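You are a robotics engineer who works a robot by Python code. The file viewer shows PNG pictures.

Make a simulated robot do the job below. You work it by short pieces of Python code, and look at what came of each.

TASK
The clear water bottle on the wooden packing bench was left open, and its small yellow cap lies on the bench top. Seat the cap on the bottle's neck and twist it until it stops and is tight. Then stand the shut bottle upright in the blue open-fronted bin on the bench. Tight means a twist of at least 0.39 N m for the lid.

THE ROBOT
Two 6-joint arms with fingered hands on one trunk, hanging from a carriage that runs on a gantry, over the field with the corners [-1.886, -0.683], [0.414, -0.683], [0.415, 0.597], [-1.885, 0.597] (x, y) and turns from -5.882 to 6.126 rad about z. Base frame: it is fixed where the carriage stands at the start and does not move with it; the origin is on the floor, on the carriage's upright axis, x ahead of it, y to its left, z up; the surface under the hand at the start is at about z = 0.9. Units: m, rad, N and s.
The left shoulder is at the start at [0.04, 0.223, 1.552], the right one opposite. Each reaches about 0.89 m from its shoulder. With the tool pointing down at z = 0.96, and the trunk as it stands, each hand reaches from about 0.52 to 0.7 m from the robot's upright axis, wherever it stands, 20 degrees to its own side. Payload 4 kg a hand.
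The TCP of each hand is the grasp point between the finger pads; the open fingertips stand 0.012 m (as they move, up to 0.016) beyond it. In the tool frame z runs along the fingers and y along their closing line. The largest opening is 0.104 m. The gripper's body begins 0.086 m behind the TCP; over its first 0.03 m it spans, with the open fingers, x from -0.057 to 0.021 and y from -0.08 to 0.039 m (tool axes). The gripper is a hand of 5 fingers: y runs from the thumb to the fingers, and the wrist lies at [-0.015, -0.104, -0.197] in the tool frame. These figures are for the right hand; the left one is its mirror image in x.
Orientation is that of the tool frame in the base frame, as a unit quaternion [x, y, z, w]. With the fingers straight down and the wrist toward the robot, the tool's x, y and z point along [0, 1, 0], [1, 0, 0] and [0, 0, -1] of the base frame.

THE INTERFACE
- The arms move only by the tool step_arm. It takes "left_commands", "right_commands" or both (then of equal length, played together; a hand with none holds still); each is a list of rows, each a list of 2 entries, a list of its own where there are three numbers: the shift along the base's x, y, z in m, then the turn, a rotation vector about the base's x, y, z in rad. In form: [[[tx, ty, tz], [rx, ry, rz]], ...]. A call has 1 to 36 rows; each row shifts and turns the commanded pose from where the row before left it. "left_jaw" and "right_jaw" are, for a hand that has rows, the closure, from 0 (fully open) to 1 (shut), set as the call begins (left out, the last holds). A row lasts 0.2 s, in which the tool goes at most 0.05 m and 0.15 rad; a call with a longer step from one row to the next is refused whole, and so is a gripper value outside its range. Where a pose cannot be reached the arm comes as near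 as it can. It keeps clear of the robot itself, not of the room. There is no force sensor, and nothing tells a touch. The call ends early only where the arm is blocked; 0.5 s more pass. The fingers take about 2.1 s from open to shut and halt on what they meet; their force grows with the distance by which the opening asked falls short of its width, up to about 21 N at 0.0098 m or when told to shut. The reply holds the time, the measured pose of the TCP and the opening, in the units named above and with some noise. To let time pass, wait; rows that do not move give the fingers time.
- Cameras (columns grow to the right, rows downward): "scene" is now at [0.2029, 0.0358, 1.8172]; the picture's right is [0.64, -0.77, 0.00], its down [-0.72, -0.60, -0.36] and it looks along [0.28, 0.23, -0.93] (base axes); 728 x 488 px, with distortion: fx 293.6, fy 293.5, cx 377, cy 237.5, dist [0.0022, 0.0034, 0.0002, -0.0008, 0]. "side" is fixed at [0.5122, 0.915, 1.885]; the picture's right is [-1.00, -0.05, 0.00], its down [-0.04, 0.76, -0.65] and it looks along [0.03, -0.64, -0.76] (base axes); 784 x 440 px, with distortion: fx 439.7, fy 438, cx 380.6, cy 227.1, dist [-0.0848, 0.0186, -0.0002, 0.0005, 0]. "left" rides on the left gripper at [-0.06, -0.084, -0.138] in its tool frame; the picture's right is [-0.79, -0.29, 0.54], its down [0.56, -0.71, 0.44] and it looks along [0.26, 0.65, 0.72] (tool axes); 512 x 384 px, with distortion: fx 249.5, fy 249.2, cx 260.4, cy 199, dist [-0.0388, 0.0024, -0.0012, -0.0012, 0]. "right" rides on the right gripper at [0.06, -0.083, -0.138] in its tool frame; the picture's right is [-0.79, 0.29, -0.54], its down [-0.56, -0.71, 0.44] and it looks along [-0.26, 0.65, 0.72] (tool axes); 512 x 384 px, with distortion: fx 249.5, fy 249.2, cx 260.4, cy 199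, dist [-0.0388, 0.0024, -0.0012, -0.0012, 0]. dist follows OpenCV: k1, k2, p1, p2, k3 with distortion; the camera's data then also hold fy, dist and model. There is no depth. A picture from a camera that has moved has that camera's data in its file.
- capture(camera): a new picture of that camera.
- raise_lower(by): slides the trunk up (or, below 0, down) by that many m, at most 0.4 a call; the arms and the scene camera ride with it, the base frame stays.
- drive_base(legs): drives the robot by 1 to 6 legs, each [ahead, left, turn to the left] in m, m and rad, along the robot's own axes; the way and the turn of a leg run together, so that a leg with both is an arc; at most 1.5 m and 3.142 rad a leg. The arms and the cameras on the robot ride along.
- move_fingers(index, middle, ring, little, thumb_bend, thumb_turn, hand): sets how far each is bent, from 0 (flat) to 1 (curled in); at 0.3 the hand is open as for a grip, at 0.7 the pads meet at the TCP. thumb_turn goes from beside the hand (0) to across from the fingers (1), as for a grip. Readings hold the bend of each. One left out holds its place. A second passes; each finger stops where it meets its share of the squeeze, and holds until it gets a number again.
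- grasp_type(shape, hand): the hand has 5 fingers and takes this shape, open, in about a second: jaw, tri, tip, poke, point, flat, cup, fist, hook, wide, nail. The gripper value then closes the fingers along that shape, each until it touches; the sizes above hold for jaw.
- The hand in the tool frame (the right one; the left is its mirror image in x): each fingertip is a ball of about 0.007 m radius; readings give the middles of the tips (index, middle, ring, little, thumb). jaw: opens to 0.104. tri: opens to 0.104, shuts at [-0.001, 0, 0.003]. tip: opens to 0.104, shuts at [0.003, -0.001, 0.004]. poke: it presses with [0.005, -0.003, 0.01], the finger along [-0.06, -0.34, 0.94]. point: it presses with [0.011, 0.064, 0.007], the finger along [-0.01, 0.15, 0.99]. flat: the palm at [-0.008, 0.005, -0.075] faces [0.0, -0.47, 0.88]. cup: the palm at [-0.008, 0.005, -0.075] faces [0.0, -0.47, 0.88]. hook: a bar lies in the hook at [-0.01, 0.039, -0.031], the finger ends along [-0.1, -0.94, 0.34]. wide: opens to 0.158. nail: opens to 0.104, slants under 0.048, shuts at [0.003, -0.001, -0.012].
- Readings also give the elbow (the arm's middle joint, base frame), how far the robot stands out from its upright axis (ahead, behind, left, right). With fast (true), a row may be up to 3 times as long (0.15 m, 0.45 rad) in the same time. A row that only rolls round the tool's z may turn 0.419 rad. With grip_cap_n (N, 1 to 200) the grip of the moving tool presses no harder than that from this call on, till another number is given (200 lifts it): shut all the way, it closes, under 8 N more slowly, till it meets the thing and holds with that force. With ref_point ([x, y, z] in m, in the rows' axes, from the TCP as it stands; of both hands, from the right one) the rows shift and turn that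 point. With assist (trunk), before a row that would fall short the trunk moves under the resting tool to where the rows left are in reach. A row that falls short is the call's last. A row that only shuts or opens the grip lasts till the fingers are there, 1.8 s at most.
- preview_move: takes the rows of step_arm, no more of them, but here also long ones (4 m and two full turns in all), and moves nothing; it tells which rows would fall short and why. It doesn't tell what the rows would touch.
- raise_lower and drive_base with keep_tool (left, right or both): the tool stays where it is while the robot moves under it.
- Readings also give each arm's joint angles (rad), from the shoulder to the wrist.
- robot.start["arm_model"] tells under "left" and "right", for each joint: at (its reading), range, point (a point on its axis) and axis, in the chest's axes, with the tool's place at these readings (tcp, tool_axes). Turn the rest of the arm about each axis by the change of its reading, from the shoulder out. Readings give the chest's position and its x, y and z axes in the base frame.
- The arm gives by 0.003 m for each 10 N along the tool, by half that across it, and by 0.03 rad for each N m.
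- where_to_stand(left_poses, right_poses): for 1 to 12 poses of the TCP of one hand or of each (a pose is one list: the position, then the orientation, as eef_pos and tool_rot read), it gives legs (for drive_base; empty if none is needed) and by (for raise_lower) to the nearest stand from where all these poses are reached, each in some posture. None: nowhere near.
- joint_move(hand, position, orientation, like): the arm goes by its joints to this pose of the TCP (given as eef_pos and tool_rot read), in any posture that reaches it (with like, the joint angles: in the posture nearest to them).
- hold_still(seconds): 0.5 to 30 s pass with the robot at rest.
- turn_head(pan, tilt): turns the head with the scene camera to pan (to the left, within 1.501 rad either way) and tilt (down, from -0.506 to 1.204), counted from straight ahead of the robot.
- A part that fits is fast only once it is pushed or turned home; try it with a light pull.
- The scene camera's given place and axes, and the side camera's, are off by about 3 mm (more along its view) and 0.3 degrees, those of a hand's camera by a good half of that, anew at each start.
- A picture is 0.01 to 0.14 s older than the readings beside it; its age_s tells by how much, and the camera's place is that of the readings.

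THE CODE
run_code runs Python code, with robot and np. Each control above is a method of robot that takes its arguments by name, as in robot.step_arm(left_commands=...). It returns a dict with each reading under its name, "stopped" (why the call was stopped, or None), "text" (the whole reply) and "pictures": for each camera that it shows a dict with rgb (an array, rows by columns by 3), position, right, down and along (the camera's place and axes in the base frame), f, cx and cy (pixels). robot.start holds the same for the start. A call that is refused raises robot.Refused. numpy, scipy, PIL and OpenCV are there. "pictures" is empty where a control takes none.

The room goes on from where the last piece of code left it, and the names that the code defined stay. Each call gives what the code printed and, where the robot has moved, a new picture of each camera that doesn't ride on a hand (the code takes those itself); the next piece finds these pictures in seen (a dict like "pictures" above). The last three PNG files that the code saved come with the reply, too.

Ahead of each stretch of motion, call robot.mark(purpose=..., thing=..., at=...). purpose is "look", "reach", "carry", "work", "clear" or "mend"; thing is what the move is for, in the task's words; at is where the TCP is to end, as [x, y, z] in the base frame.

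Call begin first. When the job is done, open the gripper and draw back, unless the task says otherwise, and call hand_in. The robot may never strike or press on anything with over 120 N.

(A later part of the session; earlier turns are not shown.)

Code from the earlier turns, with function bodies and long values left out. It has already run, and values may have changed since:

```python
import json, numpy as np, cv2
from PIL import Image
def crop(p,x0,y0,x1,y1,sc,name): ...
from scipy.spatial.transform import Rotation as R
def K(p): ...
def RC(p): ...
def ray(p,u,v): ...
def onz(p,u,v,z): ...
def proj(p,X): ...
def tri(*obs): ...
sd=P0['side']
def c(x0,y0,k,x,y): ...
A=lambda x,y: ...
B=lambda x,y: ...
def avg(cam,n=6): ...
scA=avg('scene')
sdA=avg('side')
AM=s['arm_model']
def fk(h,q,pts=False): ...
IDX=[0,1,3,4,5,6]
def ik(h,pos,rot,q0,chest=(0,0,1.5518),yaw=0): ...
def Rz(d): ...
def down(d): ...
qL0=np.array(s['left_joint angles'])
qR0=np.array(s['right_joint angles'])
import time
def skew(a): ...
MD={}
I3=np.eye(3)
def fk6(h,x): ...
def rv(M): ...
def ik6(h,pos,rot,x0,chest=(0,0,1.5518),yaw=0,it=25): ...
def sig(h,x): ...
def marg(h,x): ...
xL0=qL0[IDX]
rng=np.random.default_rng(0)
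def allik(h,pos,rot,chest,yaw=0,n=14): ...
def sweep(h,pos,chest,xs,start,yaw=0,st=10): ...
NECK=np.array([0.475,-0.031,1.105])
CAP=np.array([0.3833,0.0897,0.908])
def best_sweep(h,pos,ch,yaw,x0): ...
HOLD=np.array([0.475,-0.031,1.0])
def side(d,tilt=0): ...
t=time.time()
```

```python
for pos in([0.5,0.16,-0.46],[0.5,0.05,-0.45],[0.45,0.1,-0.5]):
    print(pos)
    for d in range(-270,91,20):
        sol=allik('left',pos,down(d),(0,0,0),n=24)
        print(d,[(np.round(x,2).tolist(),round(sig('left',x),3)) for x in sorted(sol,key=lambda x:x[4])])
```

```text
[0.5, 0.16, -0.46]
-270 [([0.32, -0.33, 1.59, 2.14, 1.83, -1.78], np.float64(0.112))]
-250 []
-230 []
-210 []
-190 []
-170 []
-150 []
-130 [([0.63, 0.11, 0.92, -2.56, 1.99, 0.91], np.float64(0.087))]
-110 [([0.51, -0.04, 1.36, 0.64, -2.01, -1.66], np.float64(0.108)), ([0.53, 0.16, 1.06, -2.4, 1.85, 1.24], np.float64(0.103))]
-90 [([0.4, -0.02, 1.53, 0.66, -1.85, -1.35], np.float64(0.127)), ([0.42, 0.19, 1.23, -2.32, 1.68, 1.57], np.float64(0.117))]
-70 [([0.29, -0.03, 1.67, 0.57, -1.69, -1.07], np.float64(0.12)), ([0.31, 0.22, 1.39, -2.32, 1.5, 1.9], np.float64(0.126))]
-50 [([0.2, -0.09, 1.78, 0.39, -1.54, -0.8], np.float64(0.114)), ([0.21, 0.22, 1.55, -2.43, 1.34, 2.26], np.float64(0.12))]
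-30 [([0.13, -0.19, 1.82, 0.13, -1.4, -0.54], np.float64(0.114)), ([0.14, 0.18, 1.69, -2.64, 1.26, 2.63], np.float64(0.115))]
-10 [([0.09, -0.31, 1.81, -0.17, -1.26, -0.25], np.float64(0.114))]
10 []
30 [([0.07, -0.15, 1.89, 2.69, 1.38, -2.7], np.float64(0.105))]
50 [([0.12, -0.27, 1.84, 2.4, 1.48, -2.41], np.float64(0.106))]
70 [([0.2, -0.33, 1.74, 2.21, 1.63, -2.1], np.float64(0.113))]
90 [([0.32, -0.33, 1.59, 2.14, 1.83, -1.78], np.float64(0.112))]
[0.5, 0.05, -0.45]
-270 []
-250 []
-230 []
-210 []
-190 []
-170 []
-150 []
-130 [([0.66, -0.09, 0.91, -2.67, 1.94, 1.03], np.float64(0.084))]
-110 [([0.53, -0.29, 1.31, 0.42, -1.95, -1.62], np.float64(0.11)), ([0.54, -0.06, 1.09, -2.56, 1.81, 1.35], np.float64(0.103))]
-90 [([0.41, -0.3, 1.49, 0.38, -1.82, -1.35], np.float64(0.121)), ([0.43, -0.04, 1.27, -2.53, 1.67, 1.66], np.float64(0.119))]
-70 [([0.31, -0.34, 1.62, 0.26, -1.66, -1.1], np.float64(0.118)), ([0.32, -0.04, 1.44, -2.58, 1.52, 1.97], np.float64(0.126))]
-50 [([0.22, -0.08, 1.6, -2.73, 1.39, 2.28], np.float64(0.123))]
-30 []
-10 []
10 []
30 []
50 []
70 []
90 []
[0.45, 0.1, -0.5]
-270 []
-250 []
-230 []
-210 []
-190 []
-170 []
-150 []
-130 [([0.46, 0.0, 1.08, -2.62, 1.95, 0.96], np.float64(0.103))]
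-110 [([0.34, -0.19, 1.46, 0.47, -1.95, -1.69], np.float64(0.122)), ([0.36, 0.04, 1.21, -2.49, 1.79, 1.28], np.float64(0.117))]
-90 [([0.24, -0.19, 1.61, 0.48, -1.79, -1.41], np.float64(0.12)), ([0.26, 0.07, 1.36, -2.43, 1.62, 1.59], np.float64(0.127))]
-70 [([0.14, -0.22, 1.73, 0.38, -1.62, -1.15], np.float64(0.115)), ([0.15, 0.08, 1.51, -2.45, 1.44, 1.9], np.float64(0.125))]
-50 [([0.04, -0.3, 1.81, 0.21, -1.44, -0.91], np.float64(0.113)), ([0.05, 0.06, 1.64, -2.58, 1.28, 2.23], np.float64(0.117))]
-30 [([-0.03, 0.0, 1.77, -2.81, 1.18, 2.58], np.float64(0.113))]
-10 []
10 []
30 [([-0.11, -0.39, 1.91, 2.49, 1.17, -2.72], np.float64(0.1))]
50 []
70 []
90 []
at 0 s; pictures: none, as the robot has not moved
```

```python
def lrange(pos,mg=0.04):
    x,e=ik6('left',pos,down(-60),[.25,-.06,1.7,.5,-1.6,-.9],(0,0,0))
    if e>1e-3: return None
    lim=[]
    for sg in(-1,1):
        y=x;d=-60
        while abs(d)<200:
            y2,e=ik6('left',pos,down(d+sg*5),y,(0,0,0),it=8)
            if e>1e-3 or marg('left',y2)<mg or y2[2]<0.35 or np.abs(y2-y).max()>.35: break
            y=y2;d+=sg*5
        lim.append(d)
    return lim
res=[]
for rz in(-0.43,-0.46,-0.49,-0.51):
  for rx in(0.46,0.49,0.52,0.55,0.58):
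    for ry in(0.13,0.15,0.17,0.19):
        pos=np.array([rx,ry,rz]);l=lrange(pos)
        if not l: continue
        ok=[]
        for tl in(0,10,20,30):
          for d in range(60,121,10):
            for x0 in([.5,-.3,.8,.5,1.0,-1.],[.5,-.3,.8,-.8,-1.0,-.5],[.5,-.3,.8,-2,-1.0,1.]):
                x,e=ik6('right',pos-[0,0,.095],side(d,tl),x0,(0,0,0),it=12)
                if e<1e-3 and marg('right',x)>0.04 and x[2]>0.45: ok.append((tl,d,np.round(x,2).tolist()))
        if ok: res.append((l[1]-l[0],pos,l,ok[0],len(ok)))
for r in sorted(res,key=lambda r:-r[0])[:25]: print(r)
print('right wall',onz(sd,600,190,0))
crop(scA,440,220,640,380,5,'a.png');crop(sdA,280,70,480,220,5,'b.png')
```

```text
(170, array([ 0.52,  0.17, -0.51]), [-150, 20], (30, 80, [0.44, -0.35, 0.48, 1.7, -0.32, -1.0]), 2)
(165, array([ 0.55,  0.17, -0.46]), [-145, 20], (20, 80, [0.44, -0.34, 0.58, 1.67, -0.43, -0.82]), 2)
(150, array([ 0.55,  0.15, -0.46]), [-145, 5], (20, 60, [0.28, -0.34, 0.67, 2.57, -0.29, -1.63]), 6)
(150, array([ 0.52,  0.13, -0.49]), [-160, -10], (20, 60, [0.24, -0.3, 0.62, 2.62, -0.39, -1.67]), 10)
(145, array([ 0.52,  0.13, -0.51]), [-150, -5], (30, 60, [0.23, -0.32, 0.65, 2.69, -0.22, -1.85]), 5)
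(135, array([ 0.58,  0.15, -0.43]), [-130, 5], (20, 80, [0.41, -0.36, 0.78, 1.29, -0.44, -0.42]), 4)
(135, array([ 0.55,  0.13, -0.46]), [-145, -10], (20, 60, [0.21, -0.35, 0.87, 2.14, -0.21, -1.22]), 11)
(130, array([ 0.52,  0.19, -0.46]), [-105, 25], (20, 90, [0.45, -0.35, 0.57, 1.49, -0.56, -0.71]), 2)
(130, array([ 0.49,  0.19, -0.49]), [-110, 20], (20, 70, [0.29, -0.36, 0.52, 2.36, -0.42, -1.52]), 4)
(125, array([ 0.58,  0.13, -0.43]), [-130, -5], (10, 60, [0.41, -0.29, 0.49, 2.65, -0.5, -1.54]), 15)
(125, array([ 0.52,  0.15, -0.49]), [-125, 0], (20, 70, [0.3, -0.31, 0.63, 2.13, -0.38, -1.24]), 6)
(125, array([ 0.55,  0.13, -0.49]), [-130, -5], (30, 80, [0.36, -0.36, 0.74, 1.15, -0.36, -0.44]), 4)
(125, array([ 0.55,  0.13, -0.51]), [-125, 0], (30, 70, [0.41, -0.31, 0.54, 1.95, -0.23, -1.14]), 2)
(120, array([ 0.58,  0.13, -0.46]), [-120, 0], (20, 70, [0.41, -0.3, 0.64, 1.87, -0.32, -0.93]), 4)
(120, array([ 0.49,  0.15, -0.51]), [-120, 0], (20, 70, [0.31, -0.29, 0.48, 2.35, -0.49, -1.47]), 6)
(115, array([ 0.55,  0.17, -0.43]), [-105, 10], (10, 70, [0.35, -0.34, 0.65, 2.16, -0.46, -1.14]), 6)
(115, array([ 0.49,  0.19, -0.46]), [-100, 15], (10, 70, [0.29, -0.35, 0.52, 2.38, -0.58, -1.43]), 6)
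(115, array([ 0.52,  0.17, -0.46]), [-105, 10], (20, 90, [0.38, -0.34, 0.71, 1.37, -0.59, -0.59]), 2)
(115, array([ 0.49,  0.17, -0.49]), [-110, 5], (20, 60, [0.24, -0.36, 0.49, 2.79, -0.49, -1.89]), 5)
(115, array([ 0.58,  0.13, -0.49]), [-110, 5], (30, 70, [0.48, -0.33, 0.53, 1.75, -0.19, -0.93]), 2)
(115, array([ 0.46,  0.17, -0.51]), [-110, 5], (20, 70, [0.18, -0.34, 0.64, 2.25, -0.44, -1.43]), 6)
(110, array([ 0.52,  0.19, -0.43]), [-95, 15], (10, 90, [0.47, -0.32, 0.54, 1.72, -0.68, -0.79]), 2)
(110, array([ 0.49,  0.13, -0.51]), [-125, -15], (20, 60, [0.23, -0.29, 0.51, 2.72, -0.5, -1.78]), 10)
(105, array([ 0.55,  0.15, -0.43]), [-105, 0], (10, 60, [0.27, -0.34, 0.69, 2.55, -0.43, -1.5]), 14)
(105, array([ 0.52,  0.15, -0.46]), [-110, -5], (10, 70, [0.31, -0.29, 0.59, 2.27, -0.55, -1.26]), 10)
right wall [-0.7422 -1.0496  0.    ]
at 0 s; pictures: a.png, b.png
```

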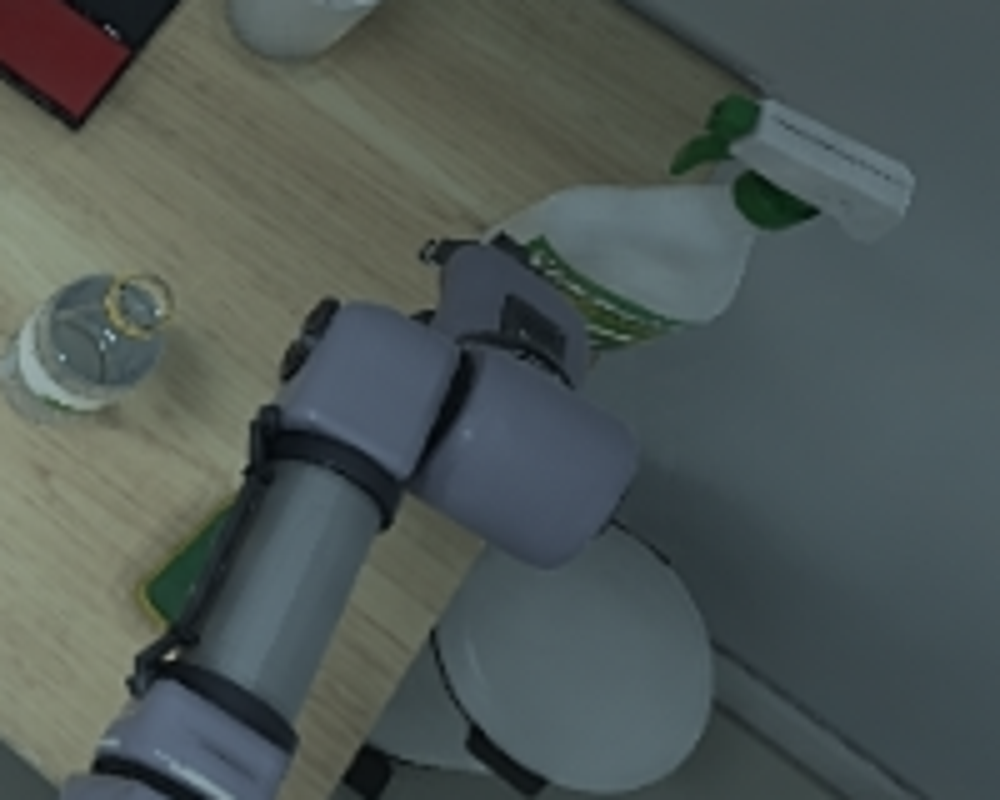

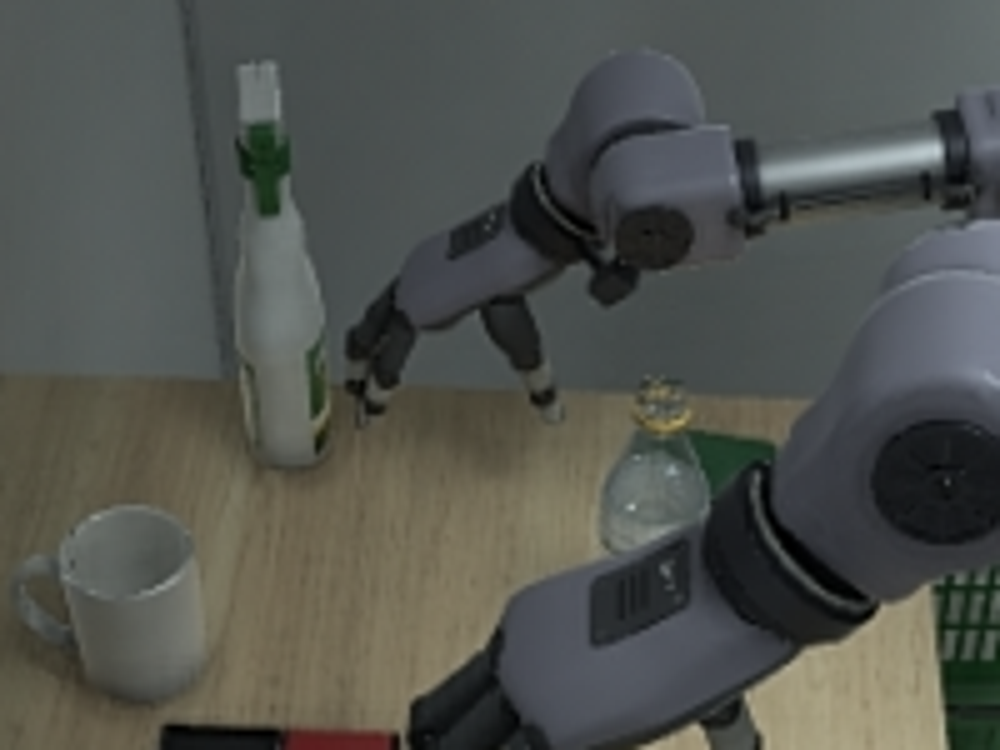

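```python
for rel in([0.55,0.155,-0.447],[0.565,0.155,-0.447],[0.575,0.155,-0.447],[0.555,0.155,-0.465]):
    rel=np.array(rel);ch=NECK-rel;print('chest',ch,lrange(rel))
    x=np.array([.25,-.06,1.7,.5,-1.6,-.9])
    for d in(10,0,-40,-80,-100,-120,-140):
        x,e=ik6('left',NECK,down(d),x,ch);print('  ',d,x.round(2),round(e,4),round(sig('left',x),3))
    x,e=ik6('left',CAP,down(0),xL0,ch);print('  cap',x.round(2),round(e,4))
    for d,tl in((70,20),(80,20),(75,25),(85,25)):
        x,e=ik6('right',[0.475,-0.031,1.005],side(d,tl),[.44,-.34,.58,1.67,-.43,-.82],ch);print('  R',d,tl,x.round(2),round(e,4),round(sig('right',x),3))
# bottle outline overlay
def overlay(p,pts,box,k,name,col=(255,0,0)):
    x0,y0,x1,y1=box
    im=np.array(Image.fromarray(np.asarray(p['rgb']).clip(0,255).astype(np.uint8)).crop(box).resize((int((x1-x0)*k),int((y1-y0)*k)),Image.BICUBIC))
    for u,v in proj(p,pts): cv2.circle(im,(int(round((u+.5-x0)*k)),int(round((v+.5-y0)*k))),1,col,-1)
    Image.fromarray(im).save(name)
def circ(cn,r,n=36,Rm=None):
    a=np.linspace(0,2*np.pi,n,endpoint=False);q=np.c_[r*np.cos(a),r*np.sin(a),0*a]
    return np.array(cn)+(q if Rm is None else q@Rm.T)
pts=np.vstack([circ([.475,-.031,z],r) for z,r in((.9,.032),(.97,.032),(1.035,.032),(1.092,.016),(1.107,.0135))])
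overlay(scA,pts,(430,265,490,315),16,'a.png');overlay(sdA,pts,(390,138,440,198),14,'b.png')
```

```text
chest [-0.075 -0.186  1.552] [-115, 5]
   10 [ 0.22 -0.37  1.6  -0.48 -1.18  0.17] 0.0 0.113
   0 [ 0.23 -0.33  1.64 -0.32 -1.22 -0.02] 0.0 0.117
   -40 [ 0.31 -0.13  1.65  0.27 -1.45 -0.65] 0.0 0.123
   -80 [ 0.5  -0.03  1.4   0.62 -1.73 -1.23] 0.0 0.117
   -100 [ 0.63 -0.03  1.2   0.64 -1.87 -1.54] 0.0 0.094
   -120 [ 0.76 -0.07  0.95  0.57 -1.97 -1.88] 0.0 0.068
   -140 [ 0.91 -0.11  0.65  0.42 -2.   -2.25] 0.0 0.039
  cap [-0.03  0.01  1.36  0.01 -0.69 -0.  ] 0.0
  R 70 20 [ 0.26 -0.4   0.88  1.48 -0.28 -0.64] 0.0005 0.019
  R 80 20 [ 0.34 -0.36  0.79  1.39 -0.44 -0.54] 0.0 0.026
  R 75 25 [ 0.26 -0.4   0.92  1.01 -0.32 -0.28] 0.0335 0.031
  R 85 25 [ 0.36 -0.38  0.83  1.09 -0.49 -0.35] 0.0 0.035
chest [-0.09  -0.186  1.552] [-135, 10]
   10 [ 0.27 -0.36  1.54 -0.47 -1.18  0.19] 0.0 0.114
   0 [ 0.27 -0.32  1.58 -0.32 -1.2  -0.  ] 0.0 0.118
   -40 [ 0.35 -0.13  1.58  0.27 -1.43 -0.65] 0.0 0.126
   -80 [ 0.55 -0.03  1.32  0.62 -1.7  -1.25] 0.0 0.109
   -100 [ 0.68 -0.03  1.1   0.64 -1.83 -1.57] 0.0 0.083
   -120 [ 0.84 -0.06  0.81  0.56 -1.91 -1.92] 0.0 0.053
   -140 [ 1.1  -0.11  0.25  0.41 -1.81 -2.33] 0.0039 0.001
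  cap [ 0.02  0.01  1.31  0.01 -0.68 -0.  ] 0.0
  R 70 20 [ 0.34 -0.37  0.77  1.66 -0.28 -0.78] 0.0 0.014
  R 80 20 [ 0.44 -0.33  0.64  1.55 -0.43 -0.68] 0.0 0.016
  R 75 25 [ 0.33 -0.4   0.83  1.1  -0.3  -0.34] 0.0165 0.026
  R 85 25 [ 0.44 -0.36  0.7   1.2  -0.47 -0.43] 0.0 0.026
chest [-0.1   -0.186  1.552] [-125, 15]
   10 [ 0.3  -0.34  1.5  -0.47 -1.17  0.21] 0.0 0.114
   0 [ 0.3  -0.31  1.54 -0.31 -1.2   0.01] 0.0 0.118
   -40 [ 0.38 -0.12  1.54  0.28 -1.41 -0.65] 0.0 0.128
   -80 [ 0.59 -0.03  1.26  0.61 -1.69 -1.26] 0.0 0.103
   -100 [ 0.73 -0.03  1.02  0.63 -1.81 -1.59] 0.0 0.075
   -120 [ 0.9  -0.06  0.68  0.55 -1.86 -1.95] 0.0 0.04
   -140 [ 1.16 -0.1   0.15  0.41 -1.76 -2.35] 0.1002 0.011
  cap [ 0.05  0.01  1.28  0.01 -0.68 -0.01] 0.0
  R 70 20 [ 0.41 -0.34  0.65  1.86 -0.29 -0.95] 0.0 0.009
  R 80 20 [ 0.56 -0.3   0.42  1.82 -0.45 -0.92] 0.0035 0.002
  R 75 25 [ 0.38 -0.4   0.76  1.19 -0.29 -0.4 ] 0.0025 0.021
  R 85 25 [ 0.52 -0.34  0.58  1.33 -0.45 -0.54] 0.0 0.016
chest [-0.08  -0.186  1.57 ] [-135, 10]
   10 [ 0.23 -0.35  1.54 -0.48 -1.13  0.2 ] 0.0 0.111
   0 [ 0.23 -0.32  1.58 -0.31 -1.16 -0.  ] 0.0 0.116
   -40 [ 0.32 -0.13  1.58  0.28 -1.39 -0.67] 0.0 0.126
   -80 [ 0.51 -0.03  1.33  0.61 -1.68 -1.27] 0.0 0.11
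   -100 [ 0.65 -0.03  1.11  0.63 -1.81 -1.59] 0.0 0.085
   -120 [ 0.8  -0.06  0.83  0.55 -1.9  -1.93] 0.0 0.056
   -140 [ 1.04 -0.11  0.32  0.41 -1.82 -2.33] 0.0 0.006
  cap [ 0.01  0.01  1.26  0.02 -0.62 -0.01] 0.0
  R 70 20 [ 0.43 -0.31  0.51  2.19 -0.37 -1.27] 0.0 0.006
  R 80 20 [ 0.48 -0.3   0.5   1.81 -0.45 -0.93] 0.0082 0.007
  R 75 25 [ 0.35 -0.39  0.75  1.35 -0.29 -0.57] 0.0 0.019
  R 85 25 [ 0.49 -0.33  0.56  1.43 -0.46 -0.65] 0.0 0.014
at 0 s; pictures: a.png, b.png
```

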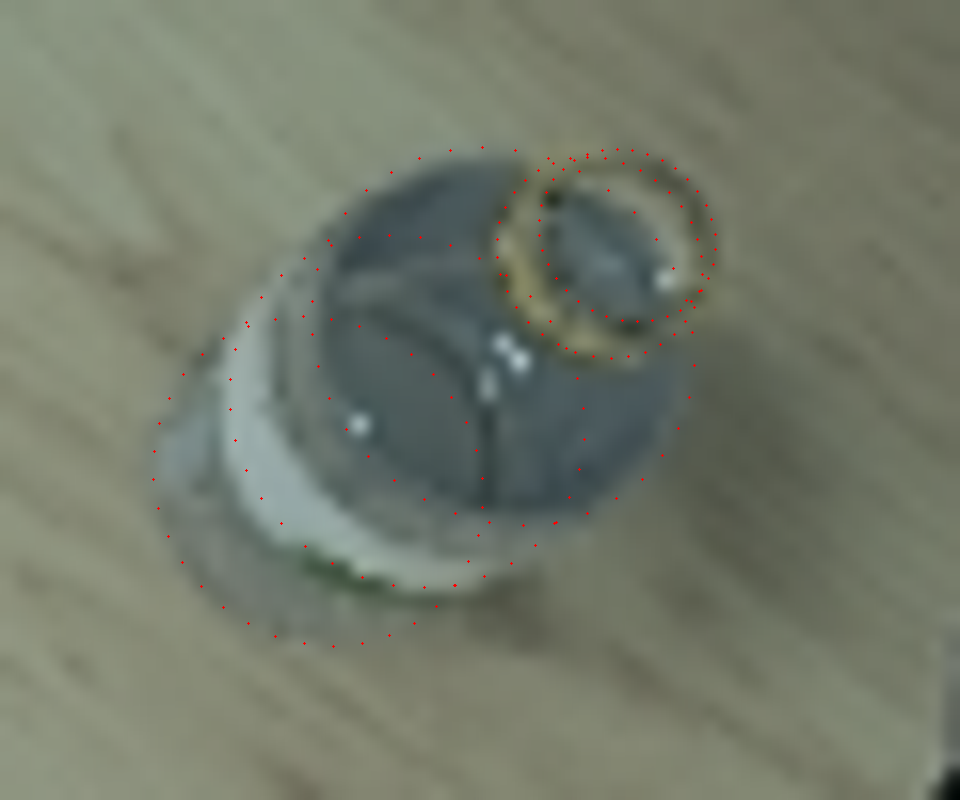

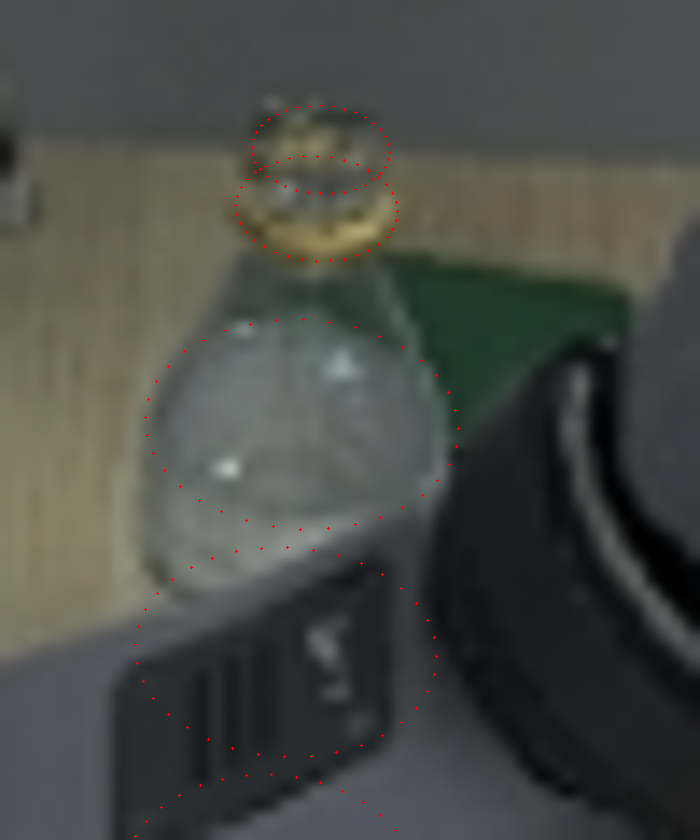

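```python
for rel in([0.55,0.14,-0.447],[0.55,0.12,-0.447],[0.535,0.15,-0.447],[0.52,0.15,-0.447],[0.52,0.13,-0.447],[0.55,0.155,-0.447]):
    rel=np.array(rel);ch=NECK-rel;print('chest',ch,lrange(rel,0.03))
    out=[]
    for tl in(10,15,20,25,30):
      for d in range(70,121,5):
        for x0 in([.44,-.34,.8,1.2,-.6,-.5],[.44,-.34,.8,-1.8,.6,2.5]):
            x,e=ik6('right',[0.475,-0.031,1.005],side(d,tl),x0,ch,it=15)
            if e<1e-4 and marg('right',x)>0.04: out.append((round(float(sig('right',x)),3),d,tl,x.round(2).tolist()))
    for o in sorted(out,reverse=True)[:3]: print('   ',o)
```

```text
chest [-0.075 -0.171  1.552] [-120, -5]
    (0.043, 95, 30, [0.43, -0.35, 0.8, 0.97, -0.65, -0.31])
    (0.037, 90, 25, [0.39, -0.33, 0.8, 1.13, -0.6, -0.38])
    (0.032, 100, 30, [0.51, -0.32, 0.67, 1.05, -0.71, -0.41])
chest [-0.075 -0.151  1.552] [-145, -15]
    (0.052, 90, 30, [0.33, -0.35, 0.94, 0.89, -0.62, -0.22])
    (0.048, 95, 30, [0.4, -0.32, 0.86, 0.96, -0.69, -0.29])
    (0.044, 85, 25, [0.3, -0.34, 0.94, 1.06, -0.56, -0.28])
chest [-0.06  -0.181  1.552] [-110, 0]
    (0.042, 100, 30, [0.44, -0.35, 0.77, 0.98, -0.72, -0.36])
    (0.038, 95, 25, [0.41, -0.33, 0.78, 1.12, -0.67, -0.4])
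    (0.034, 85, 20, [0.32, -0.35, 0.85, 1.29, -0.54, -0.47])
chest [-0.045 -0.181  1.552] [-105, -5]
    (0.047, 95, 25, [0.33, -0.35, 0.89, 1.06, -0.69, -0.36])
    (0.043, 105, 30, [0.44, -0.34, 0.77, 0.98, -0.81, -0.39])
    (0.04, 100, 25, [0.41, -0.32, 0.78, 1.11, -0.76, -0.42])
chest [-0.045 -0.161  1.552] [-105, -15]
    (0.057, 100, 30, [0.34, -0.34, 0.94, 0.92, -0.79, -0.3])
    (0.053, 90, 25, [0.25, -0.35, 1.01, 1.01, -0.66, -0.29])
    (0.052, 95, 25, [0.3, -0.32, 0.94, 1.05, -0.73, -0.33])
chest [-0.075 -0.186  1.552] [-120, 5]
    (0.032, 90, 25, [0.42, -0.35, 0.74, 1.16, -0.56, -0.41])
    (0.026, 80, 20, [0.34, -0.36, 0.79, 1.39, -0.44, -0.54])
    (0.025, 90, 30, [0.45, -0.34, 0.34, -1.41, 0.47, 2.0])
at 0 s; pictures: none, as the robot has not moved
```

```python
LAST={}
def show(r,keys=None):
    global LAST; LAST=r
    print('t',r['t'],'stopped',r['stopped'])
    for h in('left','right'):
        print(h,np.array(r[h+'_eef_pos']),np.array(r[h+'_tool_rot']),'w',r[h+'_gripper_width'],'q',np.array(r[h+'_joint angles'])[IDX])
    print('chest',r['chest position'],r['robot x, y, heading'])
    return r
robot.mark(purpose='reach',thing='water bottle and its yellow cap',at=[0.524,-0.335,0.981])
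r=show(robot.drive_base(legs=[[-0.075,-0.165,0]]))
r=show(robot.grasp_type(shape='tri',hand='left'))
print(r['text'])
pl=avg('left',3);pr=avg('right',3)
crop(pl,0,0,512,384,2,'a.png');crop(pr,0,0,512,384,2,'b.png')
```

```text
t 1.7 stopped None
left [0.4318 0.1969 1.2413] [ 0.708  0.706  0.    -0.001] w 0.1039 q [ 0.229  0.44   2.082  0.401 -1.623  0.209]
right [ 0.5245 -0.3349  0.9812] [ 0.708  0.706 -0.001  0.001] w 0.1039 q [ 0.365 -0.192  1.054 -0.264 -0.784  0.134]
chest [-0.0735, -0.1641, 1.5524] [-0.0754, -0.1621, -0.001]
t 2.6 stopped None
left [0.4315 0.1966 1.2414] [ 0.708  0.706  0.    -0.001] w 0.1038 q [ 0.229  0.442  2.082  0.401 -1.623  0.211]
right [ 0.5243 -0.3354  0.9813] [ 0.708  0.706 -0.001  0.001] w 0.1039 q [ 0.365 -0.192  1.054 -0.264 -0.785  0.134]
chest [-0.0737, -0.1645, 1.5524] [-0.0757, -0.1626, -0.001]
t: 2.6
left_eef_pos: [0.4315, 0.1966, 1.2414]
left_tool_rot: [0.708, 0.706, 0.0, -0.001]
left_gripper_width: 0.1038
left_shape: tri
left_bend: [0.3, 0.3, 0.92, 0.93, 0.3, 0.98]
left_fingertips: [[-0.011, 0.058, 0.003], [0.0107, 0.0589, 0.0047], [0.026, -0.0078, -0.0502], [0.0419, -0.0097, -0.0573], [-0.0002, -0.0587, 0.0012]]
left_joint angles: [0.229, 0.442, 0.0, 2.082, 0.401, -1.623, 0.211]
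left_elbow: [0.0643, 0.2047, 1.2559]
right_eef_pos: [0.5243, -0.3354, 0.9813]
right_tool_rot: [0.708, 0.706, -0.001, 0.001]
right_gripper_width: 0.1039
right_shape: jaw
right_bend: [0.3, 0.3, 0.3, 0.3, 0.3, 0.98]
right_fingertips: [[0.0115, 0.0581, 0.0029], [-0.01, 0.0587, 0.0037], [-0.0313, 0.0594, -0.0005], [-0.055, 0.0546, -0.0184], [-0.0004, -0.0593, 0.0026]]
right_joint angles: [0.365, -0.192, 0.0, 1.054, -0.264, -0.785, 0.134]
right_elbow: [0.1138, -0.3239, 1.2492]
trunk travel left (down, up): [-0.725, 0.075]
robot x, y, heading: [-0.0757, -0.1626, -0.001]
stands out: [0.675, 0.094, 0.439, 0.288]
chest position: [-0.0737, -0.1645, 1.5524]
chest axes: [[1.0, -0.0024, 0.0], [0.0024, 1.0, 0.0], [0.0, 0.0, 1.0]]
head pan, tilt: [0.695, 1.201]
at 3 s; pictures: scene, side, a.png, b.png
```

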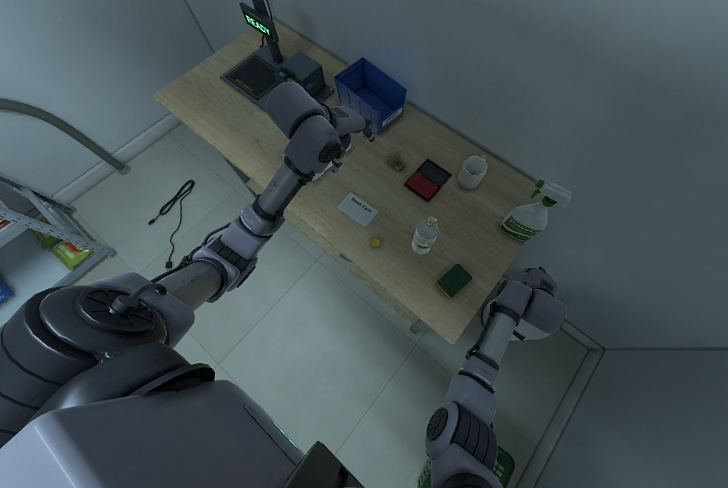

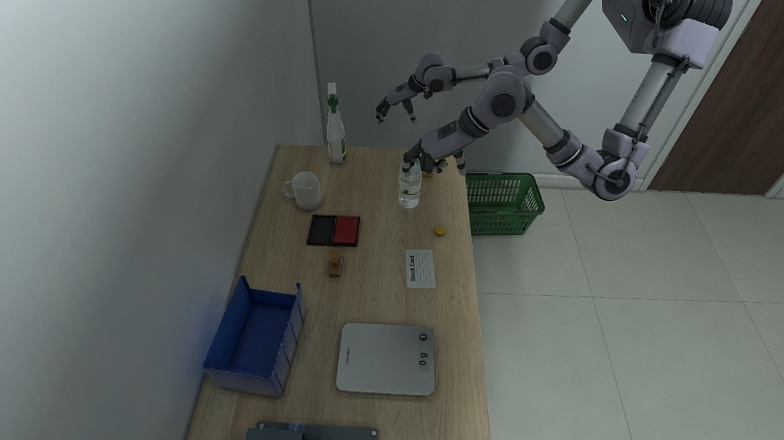

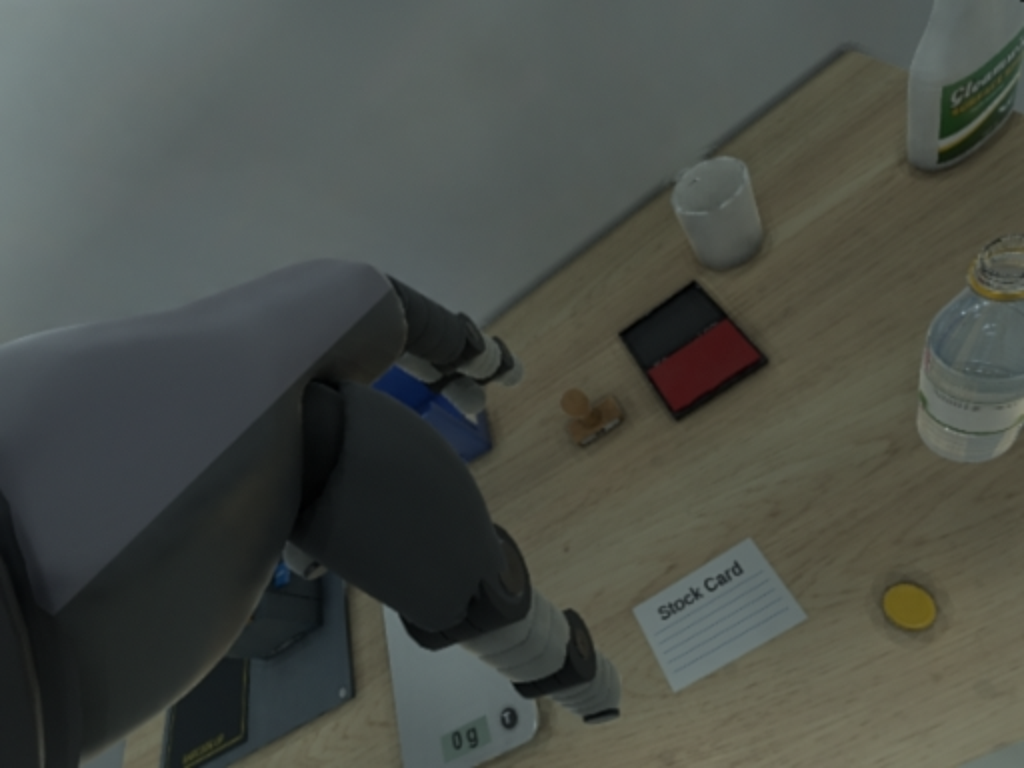

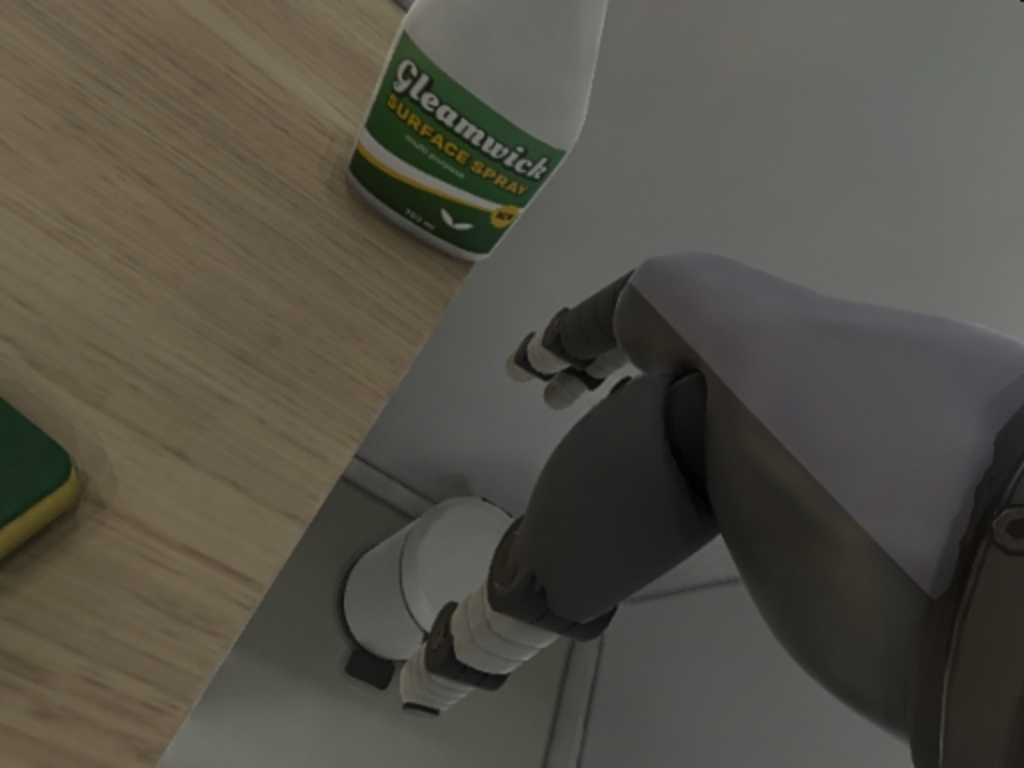

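```python
from scipy.spatial.transform import Slerp
from scipy.interpolate import CubicSpline, PchipInterpolator
def pose(r,h): return np.array(r[h+'_eef_pos']),R.from_quat(r[h+'_tool_rot']).as_matrix()
def path(p0,R0,wps,n,R1=None,rspan=(0,1),ease=True):
    P=np.vstack([p0]+list(wps)); L=np.r_[0,np.cumsum(np.linalg.norm(np.diff(P,axis=0),axis=1)+1e-9)];L/=L[-1]
    f=PchipInterpolator(L,P) if len(P)>2 else (lambda u:P[0]+np.outer(u,P[1]-P[0]))
    t=np.arange(n+1)/n; u=0.5*t+0.5*(t*t*(3-2*t)) if ease else t
    ps=f(u); w=rv((R0 if R1 is None else R1)@R0.T)
    ur=np.clip((u-rspan[0])/(rspan[1]-rspan[0]),0,1)
    return ps,[R.from_rotvec(w*a).as_matrix()@R0 for a in ur]
def torows(ps,Rs): return [[(ps[i+1]-ps[i]).tolist(),rv(Rs[i+1]@Rs[i].T).tolist()] for i in range(len(ps)-1)]
def check(h,ps,Rs,r,verbose=True):
    x=np.array(r[h+'_joint angles'])[IDX];ca=np.array(r['chest axes']);yaw=np.arctan2(ca[1][0],ca[0][0])
    rows=torows(ps,Rs);print(h,'max step',max(np.linalg.norm(a) for a,b in rows),max(np.linalg.norm(b) for a,b in rows))
    for p,Rm in zip(ps,Rs):
        x,e=ik6(h,p,Rm,x,r['chest position'],yaw)
        if verbose or e>1e-3: print('  ',p,x.round(2),round(e,4),round(sig(h,x),3))
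RH=side(92,27)
pR,RR=pose(r,'right');pL,RL=pose(r,'left')
appr=np.array([np.cos(np.radians(92)),np.sin(np.radians(92)),0])
preR=np.array([0.475,-0.031,1.012])-0.075*appr
psR,RsR=path(pR,RR,[[0.495,-0.23,1.02],preR],16,RH,(0,0.9))
psL,RsL=path(pL,RL,[[0.385,0.10,1.03],[0.3833,0.0897,0.955]],16,down(0))
check('right',psR,RsR,r);check('left',psL,RsL,r)
print(robot.preview_move(left_commands=torows(psL,RsL),right_commands=torows(psR,RsR))['text'])
```

```text
right max step 0.018273790272121178 0.09544431553090775
   [ 0.5243 -0.3354  0.9813] [ 0.36 -0.19  1.06 -0.27 -0.79  0.14] 0.0 0.087
   [ 0.5216 -0.3276  0.9859] [ 0.35 -0.19  1.1  -0.21 -0.81  0.12] 0.0 0.092
   [ 0.5182 -0.3176  0.9917] [ 0.33 -0.2   1.15 -0.14 -0.84  0.1 ] 0.0 0.097
   [ 0.5143 -0.3056  0.9981] [ 0.32 -0.2   1.2  -0.07 -0.87  0.08] 0.0 0.103
   [ 0.5101 -0.2919  1.0048] [ 0.3  -0.2   1.25  0.01 -0.9   0.07] 0.0 0.108
   [ 0.5058 -0.2768  1.011 ] [ 0.29 -0.2   1.29  0.1  -0.93  0.06] 0.0 0.11
   [ 0.5016 -0.2604  1.016 ] [ 0.27 -0.2   1.32  0.19 -0.94  0.06] 0.0 0.11
   [ 0.4977 -0.2433  1.0192] [ 0.26 -0.2   1.33  0.29 -0.94  0.06] 0.0 0.108
   [ 0.4942 -0.2255  1.02  ] [ 0.25 -0.19  1.33  0.4  -0.92  0.05] 0.0 0.103
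   [ 0.4909 -0.2075  1.0199] [ 0.25 -0.19  1.31  0.5  -0.9   0.03] 0.0 0.097
   [ 0.4879 -0.1897  1.0197] [ 0.25 -0.19  1.28  0.62 -0.88 -0.  ] 0.0 0.09
   [ 0.4852 -0.1723  1.0191] [ 0.26 -0.19  1.24  0.74 -0.86 -0.04] 0.0 0.082
   [ 0.4829 -0.1557  1.0182] [ 0.27 -0.18  1.19  0.86 -0.83 -0.09] 0.0 0.074
   [ 0.481  -0.1404  1.0169] [ 0.28 -0.18  1.13  0.98 -0.81 -0.15] 0.0 0.067
   [ 0.4795 -0.1267  1.0153] [ 0.3  -0.18  1.07  1.06 -0.8  -0.2 ] 0.0 0.061
   [ 0.4784 -0.1151  1.0136] [ 0.3  -0.2   1.05  1.05 -0.78 -0.21] 0.0 0.059
   [ 0.4776 -0.106   1.012 ] [ 0.31 -0.22  1.03  1.04 -0.77 -0.23] 0.0 0.058
left max step 0.024237320033404133 0.0002698276879385371
   [0.4315 0.1966 1.2414] [ 0.23  0.43  2.08  0.39 -1.63  0.2 ] 0.0 0.075
   [0.4278 0.1896 1.2319] [ 0.21  0.4   2.09  0.36 -1.62  0.19] 0.0 0.077
   [0.4232 0.1811 1.2197] [ 0.18  0.35  2.09  0.32 -1.61  0.17] 0.0 0.078
   [0.418  0.1713 1.2049] [ 0.15  0.31  2.09  0.27 -1.58  0.15] 0.0 0.081
   [0.4126 0.161  1.188 ] [ 0.12  0.25  2.09  0.22 -1.55  0.12] 0.0 0.084
   [0.407  0.1504 1.1692] [ 0.08  0.2   2.08  0.17 -1.51  0.09] 0.0 0.089
   [0.4018 0.1401 1.1488] [ 0.05  0.15  2.05  0.12 -1.46  0.06] 0.0 0.093
   [0.397  0.1303 1.1274] [ 0.02  0.1   2.03  0.08 -1.39  0.04] 0.0 0.099
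   [0.3928 0.1214 1.1052] [-0.01  0.06  1.99  0.05 -1.33  0.02] 0.0 0.104
   [0.3894 0.1137 1.0828] [-0.04  0.03  1.94  0.02 -1.26  0.01] 0.0 0.109
   [0.387  0.1071 1.0605] [-0.06  0.    1.89  0.   -1.19 -0.  ] 0.0 0.113
   [0.3854 0.1019 1.0389] [-0.07 -0.02  1.83 -0.01 -1.12 -0.01] 0.0 0.115
   [0.3846 0.0978 1.0183] [-0.07 -0.03  1.77 -0.02 -1.05 -0.01] 0.0 0.115
   [0.384  0.0946 0.999 ] [-0.08 -0.04  1.71 -0.03 -0.99 -0.01] 0.0 0.113
   [0.3836 0.0922 0.9815] [-0.07 -0.04  1.65 -0.04 -0.93 -0.01] 0.0 0.11
   [0.3834 0.0906 0.9667] [-0.07 -0.04  1.6  -0.04 -0.88 -0.  ] 0.0 0.107
   [0.3833 0.0897 0.955 ] [-0.07 -0.05  1.56 -0.04 -0.84 -0.  ] 0.0 0.103
right hand would fall short: row 4, 5, 6, 7, 15, 16 (row 4: the arm would meet the robot's body; short by 0.005 m and 0.017 rad; another posture of the arm reaches the last pose; with assist the robot looks for a place from which the rows are in reach)
left fingertips at the last pose, as now bent (base frame): [[0.442, 0.079, 0.952], [0.443, 0.1, 0.95], [0.376, 0.116, 1.004], [0.374, 0.132, 1.011], [0.325, 0.09, 0.952]]
right fingertips at the last pose, as now bent (base frame): [[0.535, -0.097, 1.02], [0.537, -0.105, 1.001], [0.537, -0.118, 0.984], [0.534, -0.145, 0.971], [0.419, -0.107, 1.011]]
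at 3 s; pictures: scene, side
```

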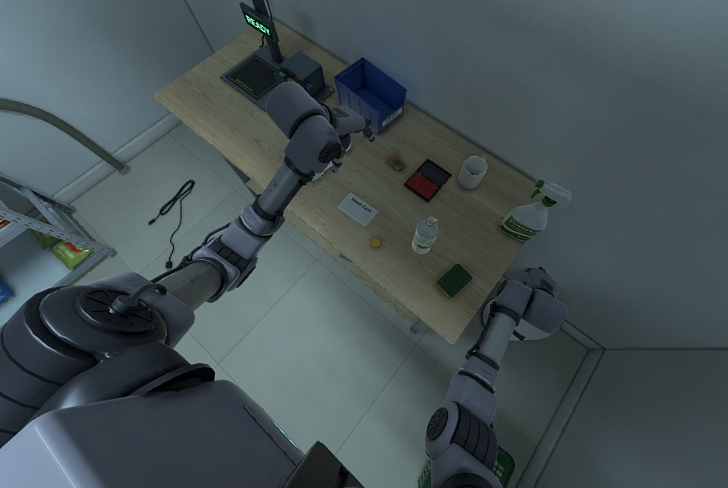

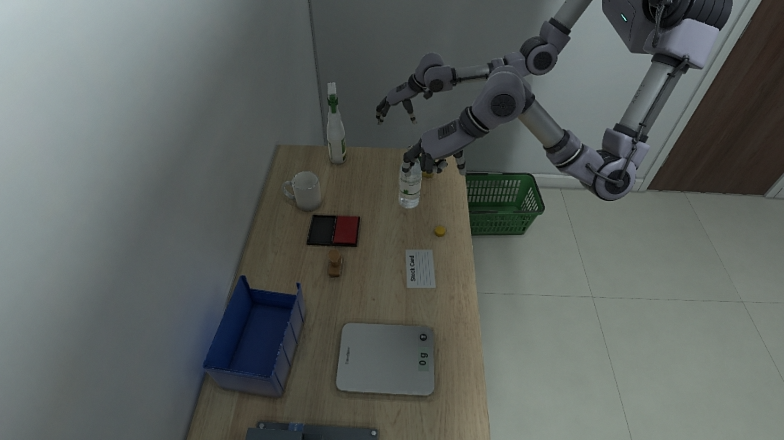

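```python
import re
def jpath(h,xs,r):
    ca=np.array(r['chest axes']);yaw=np.arctan2(ca[1][0],ca[0][0]);Rc=Rz(np.degrees(yaw))
    o=[fk6(h,x)[:2] for x in xs]
    return np.array([Rc@a+r['chest position'] for a,b in o]),[Rc@b for a,b in o]
def prev(h,ps,Rs):
    return robot.preview_move(**{h+'_commands':torows(ps,Rs)})
x0=np.array(r['right_joint angles'])[IDX]
for pitch,elb in((-0.1,1.6),(0.1,1.6),(0.2,1.6),(0.3,1.1),(0.4,0.9),(0.5,0.8),(0.6,0.8),(0.7,0.8),(0.9,0.8)):
    x1=x0.copy();x1[0]=pitch;x1[1]=-0.05;x1[2]=elb;x1[4]=-1.0
    xm=x0.copy();xm[1]=-0.05
    xs=[x0,xm]+[xm+(x1-xm)*a for a in np.linspace(0,1,7)[1:]];n0=len(xs)
    rolls=np.arange(-0.07,-0.401,-0.015)
    for ro in rolls: y=x1.copy();y[1]=ro;xs.append(y)
    o=prev('right',*jpath('right',xs,r));tx=o['text']
    m=re.search(r'row (\d+)',tx)
    print(pitch,elb,rolls[int(m.group(1))-n0] if m and int(m.group(1))>=n0 else None,tx.split('\n')[0][:170])
print(o.keys())
```

```text
-0.1 1.6 -0.22 right hand would fall short: row 18, 19, 20, 21, 22, 23, 24, 25, 26, 27, 28, 29, 30 (row 18: the arm would meet the robot's body; short by 0.01 m and 0.017 rad; no clear 
0.1 1.6 -0.20500000000000002 right hand would fall short: row 17, 18, 19, 20, 21, 22, 23, 24, 25, 26, 27, 28, 29, 30 (row 17: the arm would meet the robot's body; short by 0.003 m and 0.0 rad; no cle
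0.2 1.6 -0.20500000000000002 right hand would fall short: row 17, 18, 19, 20, 21, 22, 23, 24, 25, 26, 27, 28, 29, 30 (row 17: the arm would meet the robot's body; short by 0.006 m and 0.017 rad; no c
0.3 1.1 -0.20500000000000002 right hand would fall short: row 17, 18, 19, 20, 21, 22, 23, 24, 25, 26, 27, 28, 29, 30 (row 17: the arm would meet the robot's body; short by 0.007 m and 0.017 rad; no c
0.4 0.9 -0.235 right hand would fall short: row 19, 20, 21, 22, 23, 24, 25, 26, 27, 28, 29, 30 (row 19: the arm would meet the robot's body; short by 0.007 m and 0.017 rad; no clear pos
0.5 0.8 -0.28 right hand would fall short: row 22, 23, 24, 25, 26, 27, 28, 29, 30 (row 22: the arm would meet the robot's body; short by 0.012 m and 0.017 rad; no clear posture reaches
0.6 0.8 -0.31 right hand would fall short: row 24, 25, 26, 27, 28, 29, 30 (row 24: the arm would meet the robot's body; short by 0.007 m and 0.017 rad; the last pose is in reach with t
0.7 0.8 -0.34 right hand would fall short: row 26, 27, 28, 29, 30 (row 26: the arm would meet the robot's body; short by 0.007 m and 0.017 rad; the last pose is in reach with the trunk
0.9 0.8 -0.39999999999999997 right hand would fall short: row 30 (row 30: the arm would meet the robot's body; short by 0.004 m and 0.0 rad; the last pose is in reach with the trunk moved by 0.05 m; 
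dict_keys(['stopped', 'text', 'right hand would fall short', 'right fingertips at the last pose, as now bent (base frame)', 'pictures'])
at 3 s; pictures: scene, side
```

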